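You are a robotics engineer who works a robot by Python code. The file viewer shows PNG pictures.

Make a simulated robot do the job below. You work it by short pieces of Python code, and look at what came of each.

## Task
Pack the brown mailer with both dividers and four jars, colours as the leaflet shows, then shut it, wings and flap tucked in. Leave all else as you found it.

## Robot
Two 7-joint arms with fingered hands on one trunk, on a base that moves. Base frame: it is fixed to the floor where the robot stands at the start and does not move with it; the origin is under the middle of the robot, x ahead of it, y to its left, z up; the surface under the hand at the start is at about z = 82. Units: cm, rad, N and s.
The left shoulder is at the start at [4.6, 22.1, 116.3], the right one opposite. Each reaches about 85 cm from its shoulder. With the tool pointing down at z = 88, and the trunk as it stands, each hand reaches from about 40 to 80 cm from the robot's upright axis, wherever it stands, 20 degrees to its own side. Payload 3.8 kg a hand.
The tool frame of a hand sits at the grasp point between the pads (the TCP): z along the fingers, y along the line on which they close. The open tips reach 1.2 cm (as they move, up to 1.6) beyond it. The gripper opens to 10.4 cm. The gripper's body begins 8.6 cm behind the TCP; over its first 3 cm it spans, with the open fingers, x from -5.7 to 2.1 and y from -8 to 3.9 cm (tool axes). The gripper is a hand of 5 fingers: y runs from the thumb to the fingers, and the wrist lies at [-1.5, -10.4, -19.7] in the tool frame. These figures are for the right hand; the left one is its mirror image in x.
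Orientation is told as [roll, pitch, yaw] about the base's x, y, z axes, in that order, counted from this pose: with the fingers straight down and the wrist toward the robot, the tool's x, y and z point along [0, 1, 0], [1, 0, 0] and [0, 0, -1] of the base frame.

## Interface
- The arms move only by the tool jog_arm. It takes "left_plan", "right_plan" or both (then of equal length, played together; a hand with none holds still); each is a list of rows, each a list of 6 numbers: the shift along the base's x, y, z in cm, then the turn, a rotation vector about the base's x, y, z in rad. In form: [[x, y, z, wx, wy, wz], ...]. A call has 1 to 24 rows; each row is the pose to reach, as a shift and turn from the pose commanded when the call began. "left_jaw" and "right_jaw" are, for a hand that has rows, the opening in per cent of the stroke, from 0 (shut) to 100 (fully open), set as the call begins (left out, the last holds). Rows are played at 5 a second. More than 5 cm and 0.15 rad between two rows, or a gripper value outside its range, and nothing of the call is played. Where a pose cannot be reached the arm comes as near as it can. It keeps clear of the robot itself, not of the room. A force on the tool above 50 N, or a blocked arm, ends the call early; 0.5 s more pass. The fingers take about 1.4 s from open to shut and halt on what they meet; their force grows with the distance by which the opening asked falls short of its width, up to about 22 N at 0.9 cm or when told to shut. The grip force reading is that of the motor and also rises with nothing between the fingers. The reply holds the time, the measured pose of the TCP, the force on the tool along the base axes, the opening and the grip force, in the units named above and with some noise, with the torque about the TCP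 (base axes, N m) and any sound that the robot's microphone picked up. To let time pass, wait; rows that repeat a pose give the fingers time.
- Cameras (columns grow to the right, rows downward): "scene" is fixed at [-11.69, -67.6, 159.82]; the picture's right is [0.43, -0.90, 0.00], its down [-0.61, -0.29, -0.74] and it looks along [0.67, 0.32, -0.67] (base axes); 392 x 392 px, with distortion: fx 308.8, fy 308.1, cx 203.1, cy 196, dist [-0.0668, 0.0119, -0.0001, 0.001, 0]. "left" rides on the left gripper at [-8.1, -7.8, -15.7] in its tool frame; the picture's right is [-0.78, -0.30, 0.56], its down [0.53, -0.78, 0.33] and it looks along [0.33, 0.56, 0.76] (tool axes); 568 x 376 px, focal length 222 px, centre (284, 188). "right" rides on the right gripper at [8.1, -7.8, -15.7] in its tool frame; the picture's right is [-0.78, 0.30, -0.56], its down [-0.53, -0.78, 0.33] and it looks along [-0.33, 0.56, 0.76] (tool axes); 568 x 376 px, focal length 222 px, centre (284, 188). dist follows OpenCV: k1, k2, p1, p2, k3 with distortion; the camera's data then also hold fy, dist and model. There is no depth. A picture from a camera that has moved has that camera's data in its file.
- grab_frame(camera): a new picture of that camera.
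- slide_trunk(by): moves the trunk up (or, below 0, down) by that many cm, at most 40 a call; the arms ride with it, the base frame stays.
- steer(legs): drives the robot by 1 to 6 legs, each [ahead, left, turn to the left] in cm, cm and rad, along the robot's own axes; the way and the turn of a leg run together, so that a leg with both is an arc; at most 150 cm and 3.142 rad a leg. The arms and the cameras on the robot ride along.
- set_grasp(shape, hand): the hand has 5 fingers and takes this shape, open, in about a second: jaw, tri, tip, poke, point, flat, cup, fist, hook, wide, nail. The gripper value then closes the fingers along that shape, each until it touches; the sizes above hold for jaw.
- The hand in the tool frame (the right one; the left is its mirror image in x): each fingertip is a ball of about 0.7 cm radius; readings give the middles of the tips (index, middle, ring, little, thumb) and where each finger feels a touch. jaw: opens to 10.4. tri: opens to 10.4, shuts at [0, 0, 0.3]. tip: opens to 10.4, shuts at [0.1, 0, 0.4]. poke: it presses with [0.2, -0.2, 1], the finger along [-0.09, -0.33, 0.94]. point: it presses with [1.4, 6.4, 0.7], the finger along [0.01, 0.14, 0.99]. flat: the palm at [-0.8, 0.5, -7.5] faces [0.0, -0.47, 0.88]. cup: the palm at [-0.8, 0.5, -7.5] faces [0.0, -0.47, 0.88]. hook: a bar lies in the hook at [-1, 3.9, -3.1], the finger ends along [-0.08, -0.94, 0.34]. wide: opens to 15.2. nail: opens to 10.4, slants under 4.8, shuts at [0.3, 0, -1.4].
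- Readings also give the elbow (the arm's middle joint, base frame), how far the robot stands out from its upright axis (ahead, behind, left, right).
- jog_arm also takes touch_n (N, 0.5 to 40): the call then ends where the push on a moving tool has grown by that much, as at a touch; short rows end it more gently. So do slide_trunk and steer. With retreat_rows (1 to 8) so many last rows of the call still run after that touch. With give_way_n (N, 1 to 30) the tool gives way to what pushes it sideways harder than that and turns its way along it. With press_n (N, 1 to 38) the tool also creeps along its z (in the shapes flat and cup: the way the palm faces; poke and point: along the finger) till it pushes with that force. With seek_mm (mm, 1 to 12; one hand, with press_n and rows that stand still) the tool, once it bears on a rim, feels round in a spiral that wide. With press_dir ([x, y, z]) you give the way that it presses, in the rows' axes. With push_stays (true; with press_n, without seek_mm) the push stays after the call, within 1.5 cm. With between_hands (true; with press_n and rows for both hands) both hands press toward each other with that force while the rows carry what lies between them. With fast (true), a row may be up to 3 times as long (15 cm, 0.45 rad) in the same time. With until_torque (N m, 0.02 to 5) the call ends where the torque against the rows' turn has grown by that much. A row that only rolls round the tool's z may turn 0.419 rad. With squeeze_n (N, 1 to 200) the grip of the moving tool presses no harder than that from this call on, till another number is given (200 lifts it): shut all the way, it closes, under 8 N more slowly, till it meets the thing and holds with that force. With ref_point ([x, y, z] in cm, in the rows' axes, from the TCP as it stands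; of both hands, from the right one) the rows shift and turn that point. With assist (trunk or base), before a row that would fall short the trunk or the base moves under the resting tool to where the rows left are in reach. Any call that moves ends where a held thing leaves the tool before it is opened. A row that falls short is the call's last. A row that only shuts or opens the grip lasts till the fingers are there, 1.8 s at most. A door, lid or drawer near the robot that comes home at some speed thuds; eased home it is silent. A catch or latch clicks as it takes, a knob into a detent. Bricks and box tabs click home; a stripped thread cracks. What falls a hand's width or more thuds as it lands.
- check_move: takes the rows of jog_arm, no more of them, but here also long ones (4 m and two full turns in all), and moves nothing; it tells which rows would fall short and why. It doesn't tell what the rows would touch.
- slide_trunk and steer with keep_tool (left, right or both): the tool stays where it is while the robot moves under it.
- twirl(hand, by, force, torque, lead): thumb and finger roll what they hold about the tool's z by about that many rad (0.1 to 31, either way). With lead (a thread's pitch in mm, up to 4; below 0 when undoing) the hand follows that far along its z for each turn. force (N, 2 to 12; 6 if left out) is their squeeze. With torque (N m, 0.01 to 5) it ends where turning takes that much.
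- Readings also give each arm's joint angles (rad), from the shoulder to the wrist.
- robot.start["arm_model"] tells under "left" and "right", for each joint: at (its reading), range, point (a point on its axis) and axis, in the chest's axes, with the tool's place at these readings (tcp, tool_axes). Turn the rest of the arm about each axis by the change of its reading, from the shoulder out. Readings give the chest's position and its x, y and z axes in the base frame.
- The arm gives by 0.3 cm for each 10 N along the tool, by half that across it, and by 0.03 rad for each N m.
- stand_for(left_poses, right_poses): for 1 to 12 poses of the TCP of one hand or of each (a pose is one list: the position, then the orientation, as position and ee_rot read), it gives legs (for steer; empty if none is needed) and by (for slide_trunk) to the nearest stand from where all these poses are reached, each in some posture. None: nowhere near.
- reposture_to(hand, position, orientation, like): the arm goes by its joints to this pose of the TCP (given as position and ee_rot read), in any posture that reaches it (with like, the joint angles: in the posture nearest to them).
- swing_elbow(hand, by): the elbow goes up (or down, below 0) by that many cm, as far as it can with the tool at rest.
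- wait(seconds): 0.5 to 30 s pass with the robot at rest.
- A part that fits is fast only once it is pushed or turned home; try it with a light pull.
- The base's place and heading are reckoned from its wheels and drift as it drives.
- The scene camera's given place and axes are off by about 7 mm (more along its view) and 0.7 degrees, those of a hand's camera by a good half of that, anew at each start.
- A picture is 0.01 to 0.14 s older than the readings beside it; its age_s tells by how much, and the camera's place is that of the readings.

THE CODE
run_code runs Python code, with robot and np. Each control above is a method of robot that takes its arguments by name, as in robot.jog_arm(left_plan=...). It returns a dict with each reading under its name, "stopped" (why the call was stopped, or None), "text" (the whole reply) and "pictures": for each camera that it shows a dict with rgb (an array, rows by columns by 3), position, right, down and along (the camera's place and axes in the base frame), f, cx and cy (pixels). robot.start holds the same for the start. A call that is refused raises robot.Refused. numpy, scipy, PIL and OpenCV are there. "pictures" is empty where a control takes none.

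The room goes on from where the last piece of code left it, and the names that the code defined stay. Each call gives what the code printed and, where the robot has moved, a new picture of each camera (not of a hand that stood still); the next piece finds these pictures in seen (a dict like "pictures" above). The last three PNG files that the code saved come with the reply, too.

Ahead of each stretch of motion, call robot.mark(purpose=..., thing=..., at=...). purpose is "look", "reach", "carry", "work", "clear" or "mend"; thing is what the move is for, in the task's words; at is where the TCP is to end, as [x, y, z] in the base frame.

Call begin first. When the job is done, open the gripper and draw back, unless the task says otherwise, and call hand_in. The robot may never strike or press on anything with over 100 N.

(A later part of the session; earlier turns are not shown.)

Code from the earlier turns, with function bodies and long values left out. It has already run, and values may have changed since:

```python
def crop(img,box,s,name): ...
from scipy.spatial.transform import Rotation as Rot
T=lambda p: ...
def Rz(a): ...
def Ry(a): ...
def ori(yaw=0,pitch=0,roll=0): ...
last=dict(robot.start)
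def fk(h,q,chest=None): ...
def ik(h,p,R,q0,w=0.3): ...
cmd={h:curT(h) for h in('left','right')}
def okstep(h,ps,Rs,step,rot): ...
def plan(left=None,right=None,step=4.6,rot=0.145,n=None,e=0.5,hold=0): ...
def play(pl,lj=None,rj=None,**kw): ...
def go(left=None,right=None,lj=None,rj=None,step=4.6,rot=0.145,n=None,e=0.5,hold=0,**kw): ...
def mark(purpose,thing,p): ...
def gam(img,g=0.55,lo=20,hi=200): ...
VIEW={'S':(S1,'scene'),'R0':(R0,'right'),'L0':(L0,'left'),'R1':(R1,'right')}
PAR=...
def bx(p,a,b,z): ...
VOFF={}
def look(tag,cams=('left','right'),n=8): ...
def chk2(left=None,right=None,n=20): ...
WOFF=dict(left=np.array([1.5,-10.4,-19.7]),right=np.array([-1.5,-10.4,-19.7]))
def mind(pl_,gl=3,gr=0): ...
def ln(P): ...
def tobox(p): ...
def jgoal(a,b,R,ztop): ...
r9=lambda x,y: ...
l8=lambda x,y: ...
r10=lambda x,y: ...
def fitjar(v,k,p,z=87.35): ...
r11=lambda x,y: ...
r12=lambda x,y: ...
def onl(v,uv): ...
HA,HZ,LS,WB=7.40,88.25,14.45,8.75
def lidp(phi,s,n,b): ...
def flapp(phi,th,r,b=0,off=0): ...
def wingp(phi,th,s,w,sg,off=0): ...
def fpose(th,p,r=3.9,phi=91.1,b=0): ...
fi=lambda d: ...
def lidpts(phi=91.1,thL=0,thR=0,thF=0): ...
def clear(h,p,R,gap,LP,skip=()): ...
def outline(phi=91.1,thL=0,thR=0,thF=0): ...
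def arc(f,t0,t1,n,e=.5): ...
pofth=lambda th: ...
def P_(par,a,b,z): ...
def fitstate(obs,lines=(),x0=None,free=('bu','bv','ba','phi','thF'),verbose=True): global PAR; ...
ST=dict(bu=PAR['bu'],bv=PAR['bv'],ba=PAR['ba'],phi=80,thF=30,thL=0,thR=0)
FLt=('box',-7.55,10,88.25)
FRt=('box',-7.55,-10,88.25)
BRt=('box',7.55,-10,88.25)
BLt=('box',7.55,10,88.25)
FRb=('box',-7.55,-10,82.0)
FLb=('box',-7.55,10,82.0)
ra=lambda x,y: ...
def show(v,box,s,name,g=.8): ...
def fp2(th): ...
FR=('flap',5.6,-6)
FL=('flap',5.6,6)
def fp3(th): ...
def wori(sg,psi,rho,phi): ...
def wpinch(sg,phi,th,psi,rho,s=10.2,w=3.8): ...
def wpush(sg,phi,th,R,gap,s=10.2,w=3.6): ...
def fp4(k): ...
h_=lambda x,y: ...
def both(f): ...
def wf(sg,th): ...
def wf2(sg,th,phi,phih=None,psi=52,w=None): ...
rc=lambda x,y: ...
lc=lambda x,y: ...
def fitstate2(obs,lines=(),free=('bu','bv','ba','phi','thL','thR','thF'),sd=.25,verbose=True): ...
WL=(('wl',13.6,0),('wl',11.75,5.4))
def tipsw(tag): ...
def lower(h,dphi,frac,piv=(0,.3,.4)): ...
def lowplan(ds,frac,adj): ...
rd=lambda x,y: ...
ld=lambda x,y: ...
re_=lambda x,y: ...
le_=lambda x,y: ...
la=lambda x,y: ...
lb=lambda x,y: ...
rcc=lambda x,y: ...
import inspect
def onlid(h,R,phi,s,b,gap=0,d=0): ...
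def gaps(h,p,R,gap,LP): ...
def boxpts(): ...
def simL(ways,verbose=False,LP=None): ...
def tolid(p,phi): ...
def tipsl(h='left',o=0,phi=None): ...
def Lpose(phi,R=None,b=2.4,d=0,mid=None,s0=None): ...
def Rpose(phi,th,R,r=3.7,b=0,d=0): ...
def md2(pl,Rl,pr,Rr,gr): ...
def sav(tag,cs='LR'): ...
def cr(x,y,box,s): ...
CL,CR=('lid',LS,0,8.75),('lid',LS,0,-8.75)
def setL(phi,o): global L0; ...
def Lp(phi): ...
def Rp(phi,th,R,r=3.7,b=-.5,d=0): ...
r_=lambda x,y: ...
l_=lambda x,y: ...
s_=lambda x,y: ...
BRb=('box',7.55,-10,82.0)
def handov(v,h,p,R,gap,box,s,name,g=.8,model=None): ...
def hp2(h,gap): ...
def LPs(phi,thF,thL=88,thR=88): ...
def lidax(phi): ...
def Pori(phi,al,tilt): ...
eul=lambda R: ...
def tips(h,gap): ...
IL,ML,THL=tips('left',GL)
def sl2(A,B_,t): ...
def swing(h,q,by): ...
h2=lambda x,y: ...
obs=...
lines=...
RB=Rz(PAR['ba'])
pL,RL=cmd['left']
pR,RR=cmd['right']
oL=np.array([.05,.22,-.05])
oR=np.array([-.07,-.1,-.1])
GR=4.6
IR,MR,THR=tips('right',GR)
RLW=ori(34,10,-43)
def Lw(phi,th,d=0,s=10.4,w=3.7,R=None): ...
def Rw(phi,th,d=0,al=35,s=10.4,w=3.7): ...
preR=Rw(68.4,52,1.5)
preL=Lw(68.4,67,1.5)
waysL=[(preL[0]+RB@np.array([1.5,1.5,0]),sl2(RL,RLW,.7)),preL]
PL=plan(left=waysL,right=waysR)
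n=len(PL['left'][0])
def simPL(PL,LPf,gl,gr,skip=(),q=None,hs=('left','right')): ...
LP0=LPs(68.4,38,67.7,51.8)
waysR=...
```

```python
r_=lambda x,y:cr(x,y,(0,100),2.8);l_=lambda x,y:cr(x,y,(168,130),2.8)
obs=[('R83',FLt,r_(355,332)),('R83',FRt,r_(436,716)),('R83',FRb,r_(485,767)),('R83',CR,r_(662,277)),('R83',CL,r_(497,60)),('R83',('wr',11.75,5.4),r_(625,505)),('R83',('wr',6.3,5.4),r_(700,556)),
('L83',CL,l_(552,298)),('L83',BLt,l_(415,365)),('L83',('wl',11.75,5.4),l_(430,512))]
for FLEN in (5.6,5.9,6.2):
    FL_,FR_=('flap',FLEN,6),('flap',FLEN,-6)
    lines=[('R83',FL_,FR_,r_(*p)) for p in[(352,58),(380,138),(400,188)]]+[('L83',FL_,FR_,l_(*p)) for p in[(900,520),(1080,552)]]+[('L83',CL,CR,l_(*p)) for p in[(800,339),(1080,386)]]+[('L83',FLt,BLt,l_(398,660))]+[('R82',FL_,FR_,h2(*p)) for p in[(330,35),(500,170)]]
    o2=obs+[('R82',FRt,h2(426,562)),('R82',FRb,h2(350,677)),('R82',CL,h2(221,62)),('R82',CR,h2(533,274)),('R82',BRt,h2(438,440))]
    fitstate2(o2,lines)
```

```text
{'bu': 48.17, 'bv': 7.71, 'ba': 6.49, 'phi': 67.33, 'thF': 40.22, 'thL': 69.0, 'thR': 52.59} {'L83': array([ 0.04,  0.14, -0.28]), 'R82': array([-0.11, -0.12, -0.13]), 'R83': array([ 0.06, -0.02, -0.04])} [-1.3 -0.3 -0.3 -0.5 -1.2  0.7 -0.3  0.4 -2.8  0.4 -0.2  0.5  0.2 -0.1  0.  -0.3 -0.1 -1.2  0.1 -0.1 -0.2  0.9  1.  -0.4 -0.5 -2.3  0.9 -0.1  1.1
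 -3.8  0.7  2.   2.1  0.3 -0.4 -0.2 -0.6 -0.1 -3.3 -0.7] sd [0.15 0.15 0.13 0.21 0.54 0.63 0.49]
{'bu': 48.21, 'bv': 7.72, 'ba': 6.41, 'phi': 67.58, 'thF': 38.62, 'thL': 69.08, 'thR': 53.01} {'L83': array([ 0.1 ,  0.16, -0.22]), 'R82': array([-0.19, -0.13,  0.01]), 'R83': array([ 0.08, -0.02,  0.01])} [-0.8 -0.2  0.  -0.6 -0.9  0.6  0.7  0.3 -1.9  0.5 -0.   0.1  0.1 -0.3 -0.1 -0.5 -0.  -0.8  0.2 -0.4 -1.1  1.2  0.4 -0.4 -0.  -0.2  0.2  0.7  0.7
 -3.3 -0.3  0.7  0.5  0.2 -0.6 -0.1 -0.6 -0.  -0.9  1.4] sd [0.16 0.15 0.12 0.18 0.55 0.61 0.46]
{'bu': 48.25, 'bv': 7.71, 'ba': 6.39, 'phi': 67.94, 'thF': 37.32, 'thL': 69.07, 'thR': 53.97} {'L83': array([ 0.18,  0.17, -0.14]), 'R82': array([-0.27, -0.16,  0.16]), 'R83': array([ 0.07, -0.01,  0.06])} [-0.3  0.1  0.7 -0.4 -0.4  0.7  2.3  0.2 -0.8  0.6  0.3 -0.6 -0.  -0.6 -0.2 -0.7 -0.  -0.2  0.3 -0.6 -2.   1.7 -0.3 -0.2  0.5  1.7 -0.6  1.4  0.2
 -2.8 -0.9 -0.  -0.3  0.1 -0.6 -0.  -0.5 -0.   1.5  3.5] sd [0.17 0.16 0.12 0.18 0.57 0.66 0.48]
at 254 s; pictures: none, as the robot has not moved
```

```python
FLEN=5.85;FL,FR=('flap',FLEN,6),('flap',FLEN,-6)
lines=[('R83',FL,FR,r_(*p)) for p in[(352,58),(380,138),(400,188)]]+[('L83',FL,FR,l_(*p)) for p in[(900,520),(1080,552)]]+[('L83',CL,CR,l_(*p)) for p in[(800,339),(1080,386)]]+[('L83',FLt,BLt,l_(398,660))]+[('R82',FL,FR,h2(*p)) for p in[(330,35),(500,170)]]
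fitstate2(o2,lines)
src=inspect.getsource(lidpts).replace('np.linspace(0,5.6,12)','np.linspace(0,FLEN,12)');exec(src)
def outline(phi=91.1,thL=0,thR=0,thF=0):
    S=[(.4,0),(.4,.9),(.9,1.7),(2.3,3.1),(4.2,4.4),(6.3,5.4),(11.75,5.4),(13.6,0)];L_=[];e=FLEN-5.6
    for sg,th in((1,thL),(-1,thR)): L_+=ln([wingp(phi,th,s,w,sg) for s,w in S])
    L_+=ln([lidp(phi,s,0,b) for s,b in((0,8.75),(LS,8.75),(LS,-8.75),(0,-8.75))])
    L_+=ln([flapp(phi,thF,r,b) for r,b in((0,8.28),(3.4+e,8.28),(4.5+e,7.95),(5.2+e,7.15),(FLEN,6),(FLEN,-6),(5.2+e,-7.15),(4.5+e,-7.95),(3.4+e,-8.28),(0,-8.28))])
    return L_
RB=Rz(PAR['ba']);BOXP=boxpts();oL=VOFF['L83'].copy();oR=VOFF['R83'].copy()
THL=np.array(last['left_fingertips'])[4];IR,MR,THR=np.array(last['right_fingertips'])[[0,1,4]]
ts=np.array([-.12,0.02,.18,.36,.54,.72,.87,.96,1])
def foldrows(t):
    d=max(0,-t)/.12*.7;t=max(t,0);phi=67.6+1.2*min(1,2*t)
    return Lw(phi,69+t*31,d,w=4-.4*t),Rw(phi,53+t*45,d,al=35,w=4.1-.55*t),phi,69+t*31,53+t*45
F=[foldrows(t) for t in ts]
PL={'left':(np.array([f[0][0] for f in F]),[f[0][1] for f in F]),'right':(np.array([f[1][0] for f in F]),[f[1][1] for f in F])}
simPL(PL,lambda i:LPs(F[i][2],39,F[i][3],F[i][4]),5.4,4.6,skip=('ttip',))
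for f in F: print(round(f[4]),tolid(f[1][0]+oR+f[1][1]@IR,f[2]).round(2),tolid(f[1][0]+oR+f[1][1]@MR,f[2]).round(2))
print([okstep(h,*PL[h],4.6,.148) for h in PL],mind(PL,5.4,4.6))
```

```text
{'bu': 48.21, 'bv': 7.72, 'ba': 6.43, 'phi': 67.53, 'thF': 38.87, 'thL': 69.08, 'thR': 52.91} {'L83': array([ 0.09,  0.15, -0.23]), 'R82': array([-0.18, -0.13, -0.01]), 'R83': array([ 0.08, -0.02, -0.  ])} [-0.9 -0.2 -0.1 -0.6 -1.   0.6  0.5  0.3 -2.1  0.5 -0.1  0.2  0.1 -0.2 -0.1 -0.5 -0.1 -0.9  0.2 -0.3 -1.   1.2  0.5 -0.4 -0.1 -0.5  0.3  0.6  0.8
 -3.3 -0.2  0.9  0.7  0.2 -0.5 -0.1 -0.6 -0.  -1.4  1. ] sd [0.16 0.15 0.13 0.19 0.55 0.61 0.47]
l 0 [ 3.5 13.4 97.5] (0.9, 'thumb', 'wl') [ 0.65  0.7  -0.41  1.85  0.82 -0.91  0.94] 0.0 e [ 1. 28. 98.] w [ 32.  26. 109.]
l 1 [ 3.2 12.7 97.4] (0.2, 'thumb', 'wl') [ 0.64  0.7  -0.42  1.87  0.8  -0.91  0.96] 0.0 e [ 1. 28. 97.] w [ 31.  26. 109.]
l 2 [ 3.2 12.4 97.4] (0.2, 'thumb', 'wl') [ 0.64  0.69 -0.42  1.87  0.79 -0.92  0.97] 0.0 e [ 1. 28. 97.] w [ 31.  25. 109.]
l 3 [ 3.1 12.  97.4] (0.3, 'thumb', 'wl') [ 0.64  0.69 -0.42  1.88  0.78 -0.92  0.98] 0.0 e [ 1. 28. 97.] w [ 31.  25. 109.]
l 4 [ 3.1 11.6 97.4] (0.3, 'thumb', 'wl') [ 0.64  0.68 -0.43  1.89  0.77 -0.93  0.99] 0.0 e [ 1. 28. 97.] w [ 31.  24. 109.]
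l 5 [ 3.1 11.3 97.4] (0.3, 'thumb', 'wl') [ 0.64  0.68 -0.43  1.89  0.75 -0.93  1.  ] 0.0 e [ 1. 28. 97.] w [ 31.  24. 109.]
l 6 [ 3.1 11.  97.4] (0.4, 'thumb', 'wl') [ 0.64  0.67 -0.43  1.9   0.74 -0.93  1.  ] 0.0 e [ 1. 27. 97.] w [ 31.  24. 109.]
l 7 [ 3.1 10.8 97.4] (0.4, 'thumb', 'wl') [ 0.64  0.67 -0.44  1.9   0.74 -0.94  1.01] 0.0 e [ 1. 27. 97.] w [ 31.  24. 109.]
l 8 [ 3.1 10.7 97.4] (0.4, 'thumb', 'wl') [ 0.64  0.67 -0.44  1.9   0.74 -0.94  1.01] 0.0 e [ 1. 27. 97.] w [ 31.  24. 109.]
r 0 [  3.7 -10.9  98.2] (1.4, 'thumb', 'wr') [ 0.88  0.97 -0.79  1.88  1.5  -0.65  0.33] 0.0 e [ 34. -50. 104.] w [ 51. -22. 109.]
r 1 [  3.3 -10.3  98.1] (0.7, 'thumb', 'wr') [ 0.88  0.96 -0.8   1.89  1.47 -0.64  0.36] 0.0 e [ 34. -50. 104.] w [ 51. -22. 109.]
r 2 [ 3.  -9.9 98. ] (0.7, 'tip', 'lid') [ 0.89  0.95 -0.81  1.89  1.45 -0.65  0.38] 0.0 e [ 35. -49. 104.] w [ 51. -21. 109.]
r 3 [ 2.9 -9.4 97.9] (0.5, 'tip', 'lid') [ 0.89  0.94 -0.81  1.89  1.43 -0.65  0.4 ] 0.0 e [ 35. -49. 104.] w [ 51. -21. 109.]
r 4 [ 2.8 -8.9 97.9] (0.3, 'tip', 'lid') [ 0.9   0.92 -0.82  1.89  1.42 -0.65  0.42] 0.0 e [ 35. -49. 104.] w [ 51. -20. 109.]
r 5 [ 2.7 -8.4 97.8] (0.2, 'tip', 'lid') [ 0.91  0.91 -0.83  1.89  1.39 -0.66  0.44] 0.0 e [ 35. -48. 104.] w [ 50. -20. 109.]
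r 6 [ 2.6 -7.9 97.8] (0.2, 'tip', 'lid') [ 0.91  0.9  -0.83  1.88  1.38 -0.66  0.45] 0.0 e [ 35. -48. 104.] w [ 50. -19. 109.]
r 7 [ 2.6 -7.7 97.8] (0.1, 'tip', 'lid') [ 0.92  0.89 -0.84  1.88  1.37 -0.66  0.46] 0.0 e [ 35. -48. 103.] w [ 50. -19. 109.]
r 8 [ 2.6 -7.6 97.8] (0.2, 'tip', 'lid') [ 0.92  0.89 -0.84  1.88  1.37 -0.66  0.46] 0.0 e [ 35. -48. 103.] w [ 50. -19. 109.]
53 [11.16 -2.38 -8.46] [ 9.74 -2.95 -9.44]
54 [11.16 -1.92 -7.85] [ 9.74 -2.48 -8.83]
61 [11.16 -1.63 -7.43] [ 9.74 -2.19 -8.41]
69 [11.16 -1.37 -6.94] [ 9.74 -1.93 -7.92]
77 [11.16 -1.18 -6.43] [ 9.74 -1.74 -7.41]
85 [11.16 -1.07 -5.91] [ 9.74 -1.64 -6.89]
92 [11.16 -1.04 -5.48] [ 9.74 -1.6  -6.46]
96 [11.16 -1.05 -5.22] [ 9.74 -1.61 -6.2 ]
98 [11.16 -1.05 -5.11] [ 9.74 -1.62 -6.09]
[True, True] [18.9 17.6 16.8 16.  15.1 14.2 13.5 13.1 12.9]
at 254 s; pictures: none, as the robot has not moved
```

```python
mark('work','wings of the lid',PL['right'][0][-1])
r=play(PL)
look('84',['left','right','scene'])
VOFF['L84']=oL.copy();VOFF['R84']=oR.copy();ST.update(phi=68.8,thL=100,thR=98)
show('R84',np.array([0,100,400,376]),2.8,'/tmp/a.png',g=.8)
show('L84',np.array([168,130,568,376]),2.8,'/tmp/b.png')
print(last['left_fingertips'],last['right_fingertips']);tipsw('84')
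```

```text
left p [49.96 18.58 97.62] eul [-42.8 -10.1  33.8] F [-0.1   2.02 -0.1 ] tq [-0.02, 0.0, -0.03] gap 5.33 grip 0.0 elb [ 1. 28. 97.] q [0.635, 0.668, -0.435, 1.906, 0.738, -0.939, 1.005]
right p [51.59  0.58 97.54] eul [ 37.1 -16.7  43.8] F [-1.04 -2.4  -0.5 ] tq [-0.02, 0.01, 0.02] gap 4.53 grip 0.1 elb [ 35. -48. 103.] q [0.92, 0.881, -0.84, 1.876, 1.367, -0.675, 0.457]
  | left_touch: [-, -, -, -, [-0.4, -3.75, 1.26]]
  | right_touch: [-, -, -, -, [0.28, -2.7, 0.77]]
  | left joints allow a turn about the tool's z of: [0.524, -2.443]
  | right joints allow a turn about the tool's z of: [2.793, -2.967]
  | stops so far: 1
[[-0.86, 3.37, 0.4], [0.9, 3.39, 0.43], [2.53, -0.65, -5.52], [3.55, -0.74, -6.18], [0.02, -3.37, 0.38]] [[0.93, 3.06, 0.32], [-0.88, 2.96, 0.37], [-2.49, -0.66, -5.4], [-3.61, -0.76, -6.08], [0.02, -3.04, 0.4]]
left [array([ 9.71, -3.09,  2.19]), array([ 8.73, -2.54,  3.54]), array([10.28,  3.56,  0.91])]
right [array([10.87, -0.39, -3.81]), array([ 9.45, -1.09, -2.91]), array([10.16,  3.67,  0.78])]
at 257 s; pictures: scene, right, left, a.png, b.png
```

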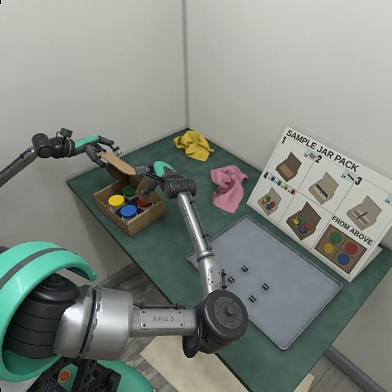

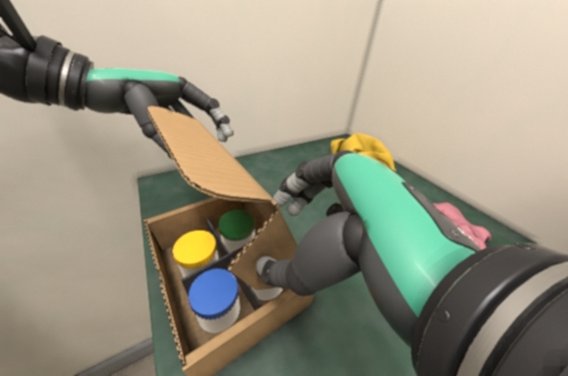

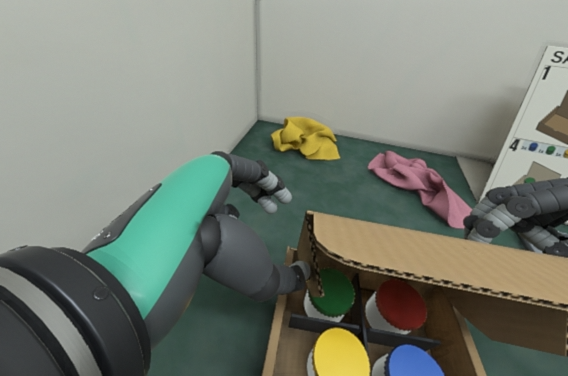

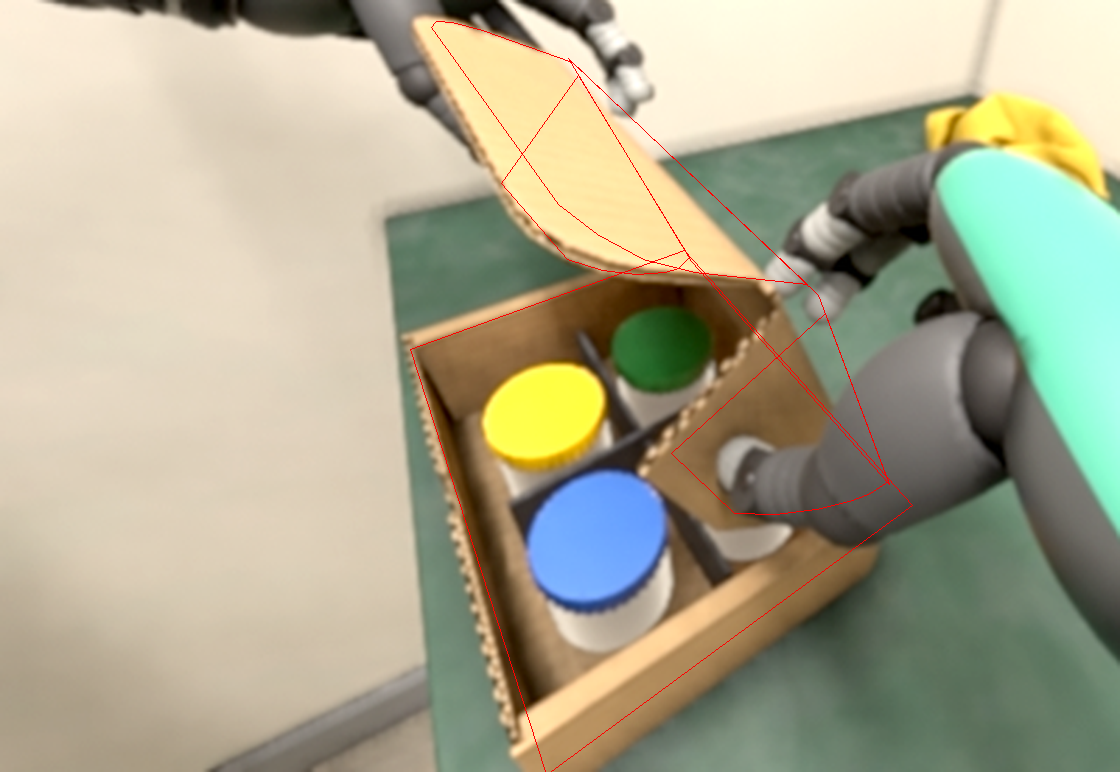

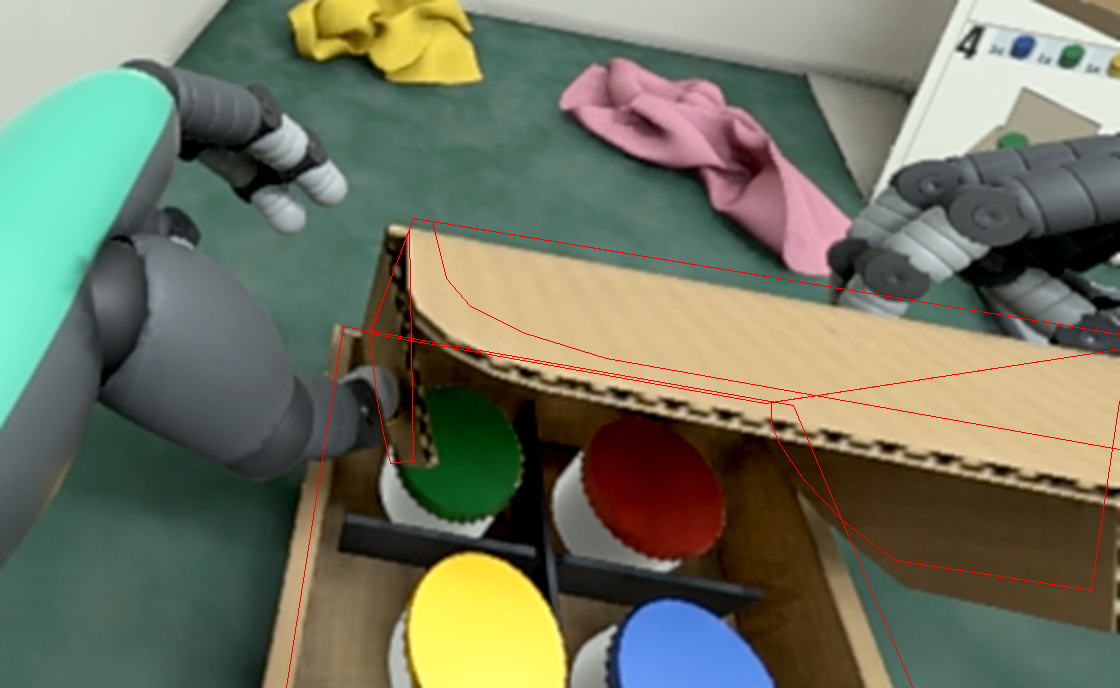

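```python
obs=[('R84',FLt,r_(405,340)),('R84',FRt,r_(512,753)),('R84',CR,r_(778,292)),('R84',('wr',11.75,5.4),r_(642,472)),('R84',('wr',6.3,5.4),r_(718,530)),
('L84',CL,l_(390,228)),('L84',BLt,l_(336,326)),('L84',('wl',11.75,5.4),l_(432,465)),('L84',('wr',11.75,5.4),l_(1116,632)),('L84',('wr',6.3,5.4),l_(912,588))]
lines=[('R84',FL,FR,r_(*p)) for p in[(430,65),(470,135),(500,190)]]+[('L84',FL,FR,l_(*p)) for p in[(700,412),(1080,490)]]+[('L84',CL,CR,l_(*p)) for p in[(600,262),(1000,334)]]+[('L84',FLt,BLt,l_(272,640))]+[('R84',FRt,BRt,r_(750,598))]
fitstate2(obs,lines)
show('R84',np.array([100,100,360,376]),3.6,'/tmp/a.png',g=.8)
show('L84',np.array([260,190,568,376]),3.6,'/tmp/b.png')
tipsw('84');tipsl('right',VOFF['R84'])
```

```text
{'bu': 47.7, 'bv': 8.29, 'ba': 4.91, 'phi': 68.09, 'thF': 39.96, 'thL': 112.18, 'thR': 88.9} {'L84': array([-0.04,  0.19, -0.17]), 'R84': array([ 0.04, -0.19,  0.06])} [-0.6 -0.5  0.5  1.3 -0.9  0.2  1.   0.1 -0.7 -0.6  0.3 -1.  -0.4 -0.1 -0.1 -0.8  0.4 -0.2 -0.2 -0.1  0.4 -0.   0.1 -0.3  0.1 -0.7 -1.4 -0.1  0.1] sd [0.18 0.21 0.13 0.22 0.56 0.56 0.51]
left [array([ 9.72, -3.49,  1.04]), array([ 8.77, -3.18,  2.49]), array([10.35,  3.28,  1.02])]
right [array([10.71, -1.63, -3.02]), array([ 9.28, -2.19, -2.06]), array([10.02,  3.01,  0.98])]
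right index [0.93 3.06 0.32] s,n,b [10.71 -1.58 -5.7 ] abz [ 4.87 -5.7  98.77]
right middle [-0.88  2.96  0.37] s,n,b [ 9.28 -2.15 -6.65] abz [ 5.93 -6.65 97.66]
right thumb [ 0.02 -3.04  0.4 ] s,n,b [10.02  2.99 -9.78] abz [ 0.88 -9.78 96.43]
at 257 s; pictures: a.png, b.png
```

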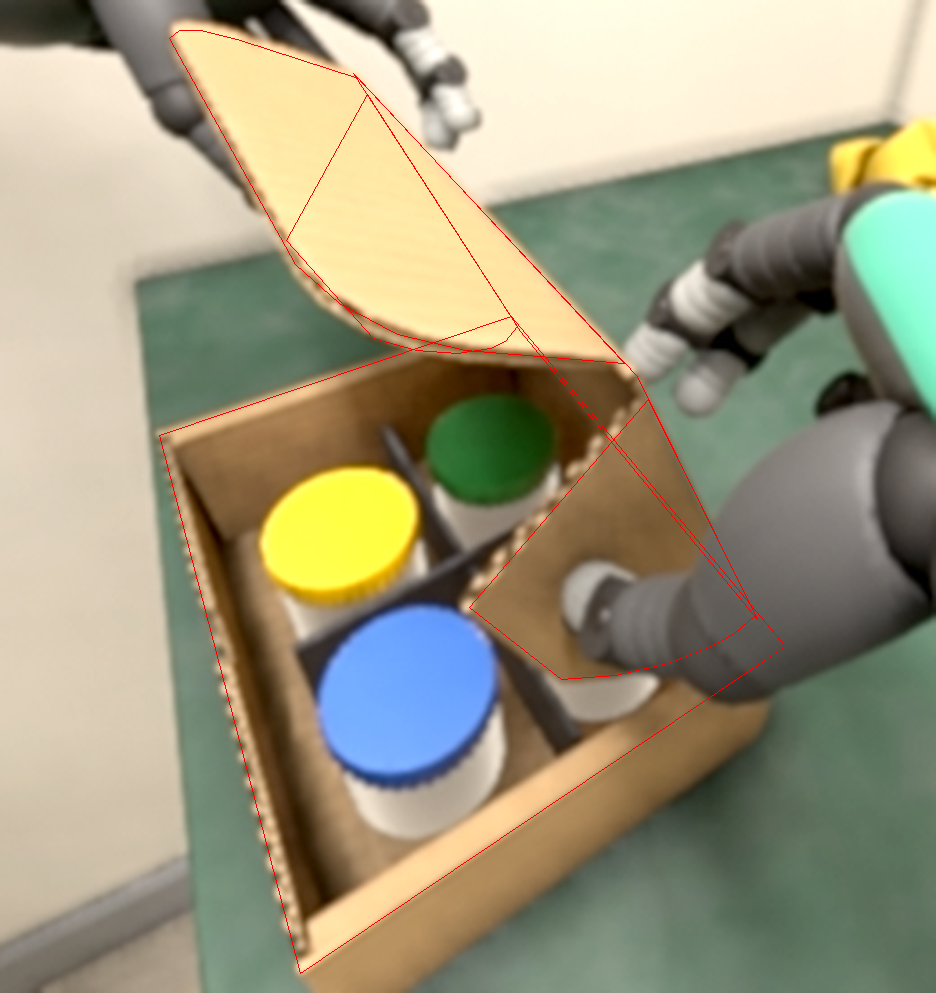

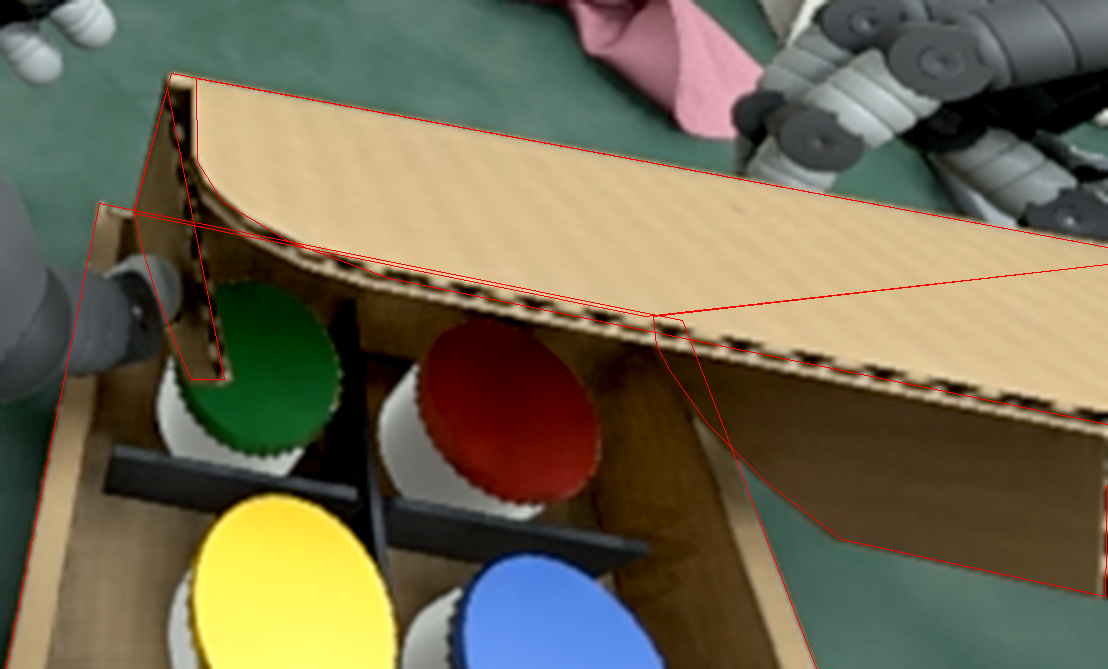

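```python
RB=Rz(PAR['ba']);BOXP=boxpts();oL=VOFF['L84'].copy();oR=VOFF['R84'].copy()
THL=np.array(last['left_fingertips'])[4];IR,MR,THR=np.array(last['right_fingertips'])[[0,1,4]]
base={h:(cmd[h][0].copy(),cmd[h][1].copy()) for h in cmd};PH0=ST['phi']
def Qd(d): return RB@Ry(-d)@RB.T
def lowR(phi,db=0,dal=0,piv=None):
    p,R=base['right'];piv=THR if piv is None else piv;H=bx(PAR,HA,0,HZ)-oR;Q=Qd(PH0-phi)
    s_,no,b_=lidax(PH0);A=Rot.from_rotvec(np.cross(no,b_)*np.radians(dal)).as_matrix()
    R2=Q@A@R;return H+Q@(p+R@piv-H)-R2@piv+RB@np.array([0,db,0]),R2
def lowL(phi,db=0,R2=None):
    p,R=base['left'];H=bx(PAR,HA,0,HZ)-oL;Q=Qd(PH0-phi);R2=R if R2 is None else R2
    return H+Q@(p+R@THL-H)-R2@THL+RB@np.array([0,db,0]),R2
rows=[(68.1,.5,1),(67.5,1,2.5),(65.5,1,4),(62,1,5),(58,1,6),(54.5,1,6),(52.5,1,6),(52,1,6)]
Lr=[lowL(f,-.55*k) for f,k,a in rows];Rr=[lowR(f,.5*k,a) for f,k,a in rows]
PL={'left':(np.array([x[0] for x in Lr]),[x[1] for x in Lr]),'right':(np.array([x[0] for x in Rr]),[x[1] for x in Rr])}
simPL(PL,lambda i:LPs(rows[i][0],40,121,96),5.4,4.6,skip=('ttip','tip'))
for (f,k,a),x in zip(rows,Rr): print(f,tolid(x[0]+oR+x[1]@IR,f).round(2),tolid(x[0]+oR+x[1]@THR,f).round(2))
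print([okstep(h,*PL[h],4.6,.148) for h in PL],mind(PL,5.4,4.6))
```

```text
l 0 [ 3.2 10.  97.5] (0.9, 'thumb', 'wl') [ 0.64  0.66 -0.44  1.9   0.73 -0.94  1.01] 0.0 e [ 1. 27. 97.] w [ 32.  23. 109.]
l 1 [ 3.1  9.7 97.4] (0.6, 'thumb', 'wl') [ 0.63  0.66 -0.44  1.91  0.72 -0.94  1.02] 0.0 e [ 1. 27. 97.] w [ 31.  23. 109.]
l 2 [ 2.8  9.7 97.2] (0.6, 'thumb', 'wl') [ 0.62  0.66 -0.44  1.92  0.72 -0.94  1.02] 0.0 e [ 1. 27. 96.] w [ 31.  23. 109.]
l 3 [ 2.3  9.7 96.7] (0.6, 'thumb', 'wl') [ 0.6   0.67 -0.43  1.94  0.71 -0.93  1.03] 0.0 e [ 0. 27. 96.] w [ 31.  23. 108.]
l 4 [ 1.8  9.7 96.1] (0.5, 'thumb', 'wl') [ 0.57  0.69 -0.43  1.95  0.71 -0.92  1.03] 0.0 e [-0. 27. 96.] w [ 30.  23. 108.]
l 5 [ 1.4  9.7 95.6] (0.5, 'thumb', 'wl') [ 0.55  0.69 -0.42  1.96  0.7  -0.9   1.03] 0.0 e [-1. 27. 96.] w [ 30.  23. 107.]
l 6 [ 1.2  9.7 95.3] (0.5, 'thumb', 'wl') [ 0.54  0.7  -0.42  1.97  0.7  -0.9   1.03] 0.0 e [-1. 27. 96.] w [ 30.  23. 107.]
l 7 [ 1.1  9.7 95.2] (0.5, 'thumb', 'wl') [ 0.53  0.7  -0.42  1.97  0.7  -0.89  1.03] 0.0 e [-1. 27. 96.] w [ 30.  23. 107.]
r 0 [ 3.2 -8.  97.9] (1.1, 'thumb', 'wr') [ 0.93  0.87 -0.84  1.86  1.38 -0.68  0.44] 0.0 e [ 35. -47. 103.] w [ 51. -19. 109.]
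r 1 [ 3.1 -7.6 97.8] (0.8, 'thumb', 'wr') [ 0.94  0.86 -0.84  1.85  1.4  -0.69  0.4 ] 0.0 e [ 36. -47. 103.] w [ 51. -18. 109.]
r 2 [ 2.7 -7.6 97.6] (0.8, 'thumb', 'wr') [ 0.94  0.86 -0.85  1.86  1.4  -0.69  0.36] 0.0 e [ 36. -47. 103.] w [ 50. -18. 109.]
r 3 [ 2.1 -7.5 97.3] (0.8, 'thumb', 'wr') [ 0.92  0.87 -0.86  1.9   1.35 -0.66  0.35] 0.0 e [ 35. -47. 103.] w [ 49. -18. 109.]
r 4 [ 1.5 -7.5 96.9] (0.8, 'thumb', 'wr') [ 0.9   0.89 -0.87  1.94  1.29 -0.63  0.34] 0.0 e [ 35. -48. 103.] w [ 48. -18. 108.]
r 5 [ 1.  -7.5 96.5] (0.8, 'thumb', 'wr') [ 0.87  0.9  -0.87  1.98  1.2  -0.59  0.36] 0.0 e [ 35. -48. 103.] w [ 47. -18. 108.]
r 6 [ 0.7 -7.5 96.3] (0.8, 'thumb', 'wr') [ 0.86  0.91 -0.87  2.    1.15 -0.57  0.37] 0.0 e [ 34. -49. 103.] w [ 46. -18. 107.]
r 7 [ 0.6 -7.5 96.3] (0.8, 'thumb', 'wr') [ 0.85  0.91 -0.87  2.01  1.14 -0.57  0.38] 0.0 e [ 34. -49. 103.] w [ 46. -18. 107.]
68.1 [11.   -1.65 -5.44] [10.27  2.89 -9.56]
67.5 [11.   -1.54 -5.08] [10.27  2.89 -9.31]
65.5 [11.   -1.42 -4.96] [10.27  2.89 -9.31]
62 [11.   -1.35 -4.89] [10.27  2.89 -9.31]
58 [11.   -1.27 -4.81] [10.27  2.89 -9.31]
54.5 [11.   -1.27 -4.81] [10.27  2.89 -9.31]
52.5 [11.   -1.27 -4.81] [10.27  2.89 -9.31]
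52 [11.   -1.27 -4.81] [10.27  2.89 -9.31]
[True, True] [12.3 11.7 11.5 11.4 11.3 11.3 11.3 11.3]
at 257 s; pictures: none, as the robot has not moved
```

```python
rows=[(68.1,.5,1.5),(67.5,1,4),(65.5,1,6.5),(62,1,8.5),(58,1,9),(54.5,1,9),(52.5,1,9),(52,1,9)]
Lr=[lowL(f,-.55*k) for f,k,a in rows];Rr=[lowR(f,.5*k,a) for f,k,a in rows]
PL={'left':(np.array([x[0] for x in Lr]),[x[1] for x in Lr]),'right':(np.array([x[0] for x in Rr]),[x[1] for x in Rr])}
mark('work','lid of the mailer',PL['right'][0][-1])
r=play(PL,touch_n=7)
look('85',['left','right','scene'])
VOFF['L85']=oL.copy();VOFF['R85']=oR.copy();ST.update(phi=52,thL=121,thR=96)
show('R85',np.array([0,100,400,376]),2.8,'/tmp/a.png',g=.8)
show('L85',np.array([168,130,568,376]),2.8,'/tmp/b.png')
print(last['left_fingertips'],last['right_fingertips']);tipsw('85')
```

```text
left p [48.05 17.8  95.33] eul [-42.8 -10.1  33.8] F [-1.25  0.88 -0.1 ] tq [-0.01, 0.02, -0.04] gap 5.51 grip 0.1 elb [-2. 27. 96.] q [0.538, 0.714, -0.431, 1.97, 0.705, -0.883, 1.044]
right p [48.72  1.27 96.02] eul [ 21.4 -25.3  57. ] F [ 1.34 -0.84  1.6 ] tq [0.05, 0.0, -0.02] gap 4.55 grip 0.1 elb [ 35. -48. 103.] q [0.899, 0.901, -0.895, 1.984, 1.204, -0.609, 0.307]
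  | left_touch: [-, -, -, -, [-0.64, -3.53, 0.56]]
  | right_touch: [[1.1, 2.84, 0.85], -, -, -, [0.39, -2.49, 0.77]]
  | left joints allow a turn about the tool's z of: [0.524, -2.269]
  | right joints allow a turn about the tool's z of: [2.618, -3.142]
  | stops so far: 1
[[-0.86, 3.37, 0.4], [0.9, 3.39, 0.43], [2.53, -0.65, -5.52], [3.55, -0.74, -6.18], [-0.04, -3.55, 0.27]] [[0.96, 3.08, 0.36], [-0.88, 2.96, 0.37], [-2.49, -0.66, -5.4], [-3.61, -0.76, -6.08], [0.0, -3.02, 0.25]]
left [array([ 7.96, -2.97,  0.16]), array([ 7.27, -2.69,  1.76]), array([10.48,  3.48,  0.95])]
right [array([10.95, -0.41, -4.36]), array([ 9.52, -1.24, -3.54]), array([10.31,  2.85,  0.85])]
at 259 s; pictures: scene, right, left, a.png, b.png
```

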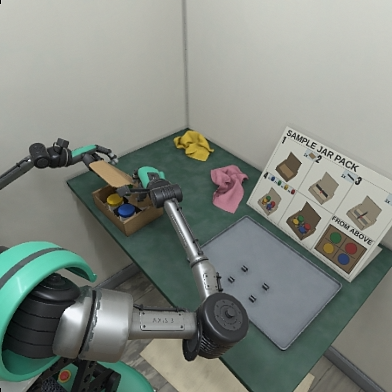

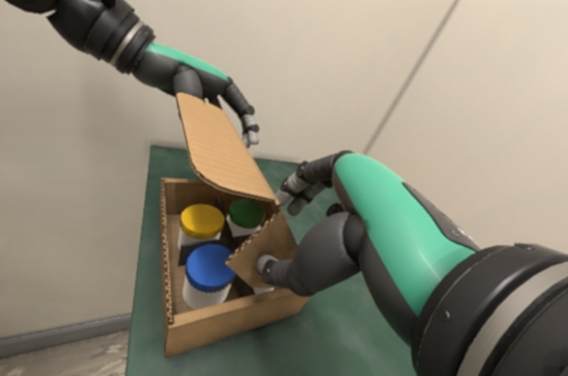

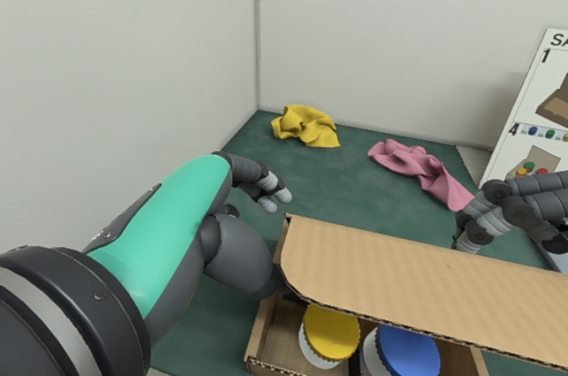

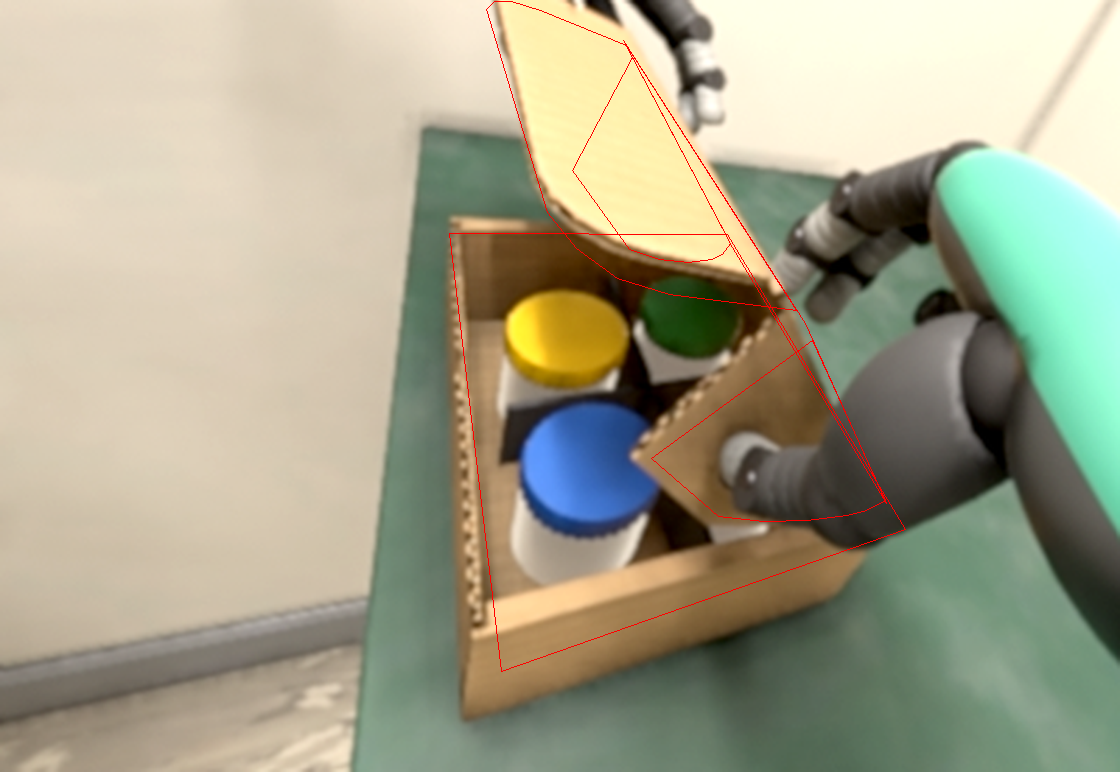

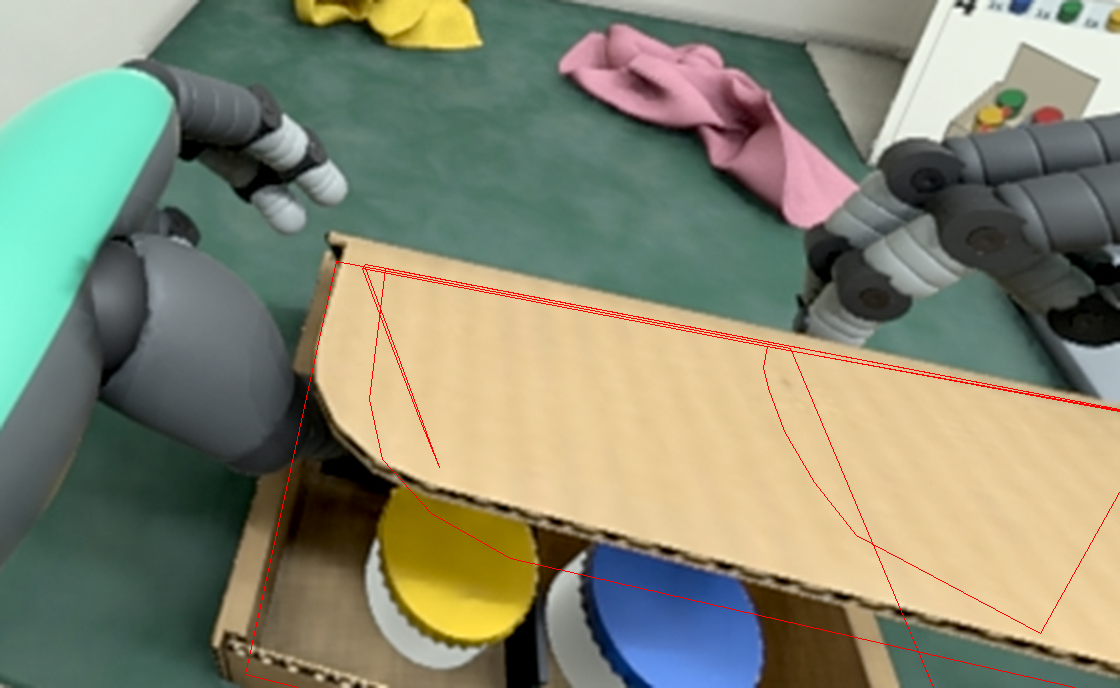

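```python
obs=[('R85',FLt,r_(452,217)),('R85',FRt,r_(470,640)),('R85',FRb,r_(463,718)),('R85',CR,r_(778,292)),('R85',('wr',11.75,5.4),r_(634,457)),('R85',('wr',6.3,5.4),r_(707,522)),
('L85',CL,l_(330,235)),('L85',FLt,l_(213,645))]
lines=[('R85',FL,FR,r_(*p)) for p in[(506,50),(527,130),(543,180)]]+[('L85',FL,FR,l_(*p)) for p in[(600,535),(1000,635)]]+[('L85',CL,CR,l_(*p)) for p in[(600,288),(1050,385)]]+[('L85',FLt,FRt,l_(340,678))]+[('R85',FRt,BRt,r_(750,560))]
fitstate2(obs,lines,free=('bu','bv','ba','phi','thR','thF'))
show('R85',np.array([130,80,360,376]),3.6,'/tmp/a.png',g=.7)
crop(gam(VIEW['L85'][0]['rgb'],.55),np.array([230,195,400,376]),5.5,'/tmp/b.png')
show('S85',np.array([70,120,200,250]),8,'/tmp/c.png')
tipsw('85');tipsl('right',VOFF['R85']);tipsl('left',VOFF['L85'])
```

```text
{'bu': 47.57, 'bv': 9.12, 'ba': 2.83, 'phi': 52.91, 'thF': 38.42, 'thL': 121.0, 'thR': 85.2} {'L85': array([-0.18,  0.16, -0.23]), 'R85': array([ 0.18, -0.16, -0.03])} [-0.3  0.4  1.5 -1.7 -0.5  1.5  1.1  0.4  1.1 -0.   0.3 -0.4  0.4 -1.  -0.4 -0.2  0.1 -0.9 -2.5  1.4  0.  -0.9 -1.2 -1.7  0.7] sd [0.2  0.2  0.15 0.34 0.73 1.23]
left [array([ 8.21, -2.17, -0.18]), array([ 7.53, -1.87,  1.42]), array([10.58,  4.36,  0.4 ])]
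right [array([10.65, -1.24, -3.44]), array([ 9.22, -1.95, -2.53]), array([9.85, 2.79, 1.17])]
right index [0.96 3.08 0.36] s,n,b [10.65 -0.95 -5.22] abz [ 1.73 -5.22 97.32]
right middle [-0.88  2.96  0.37] s,n,b [ 9.22 -1.74 -6.07] abz [ 3.23 -6.07 96.65]
right thumb [ 0.   -3.02  0.25] s,n,b [  9.85   2.68 -10.15] abz [ -0.68 -10.15  94.49]
left index [-0.86  3.37  0.4 ] s,n,b [ 8.21 -1.95  9.72] abz [ 4.    9.72 95.98]
left middle [0.9  3.39 0.43] s,n,b [ 7.53 -0.87 10.93] abz [ 3.55 10.93 94.78]
left thumb [-0.04 -3.55  0.27] s,n,b [10.58  3.94  6.85] abz [-2.13  6.85 94.31]
at 259 s; pictures: a.png, b.png, c.png
```

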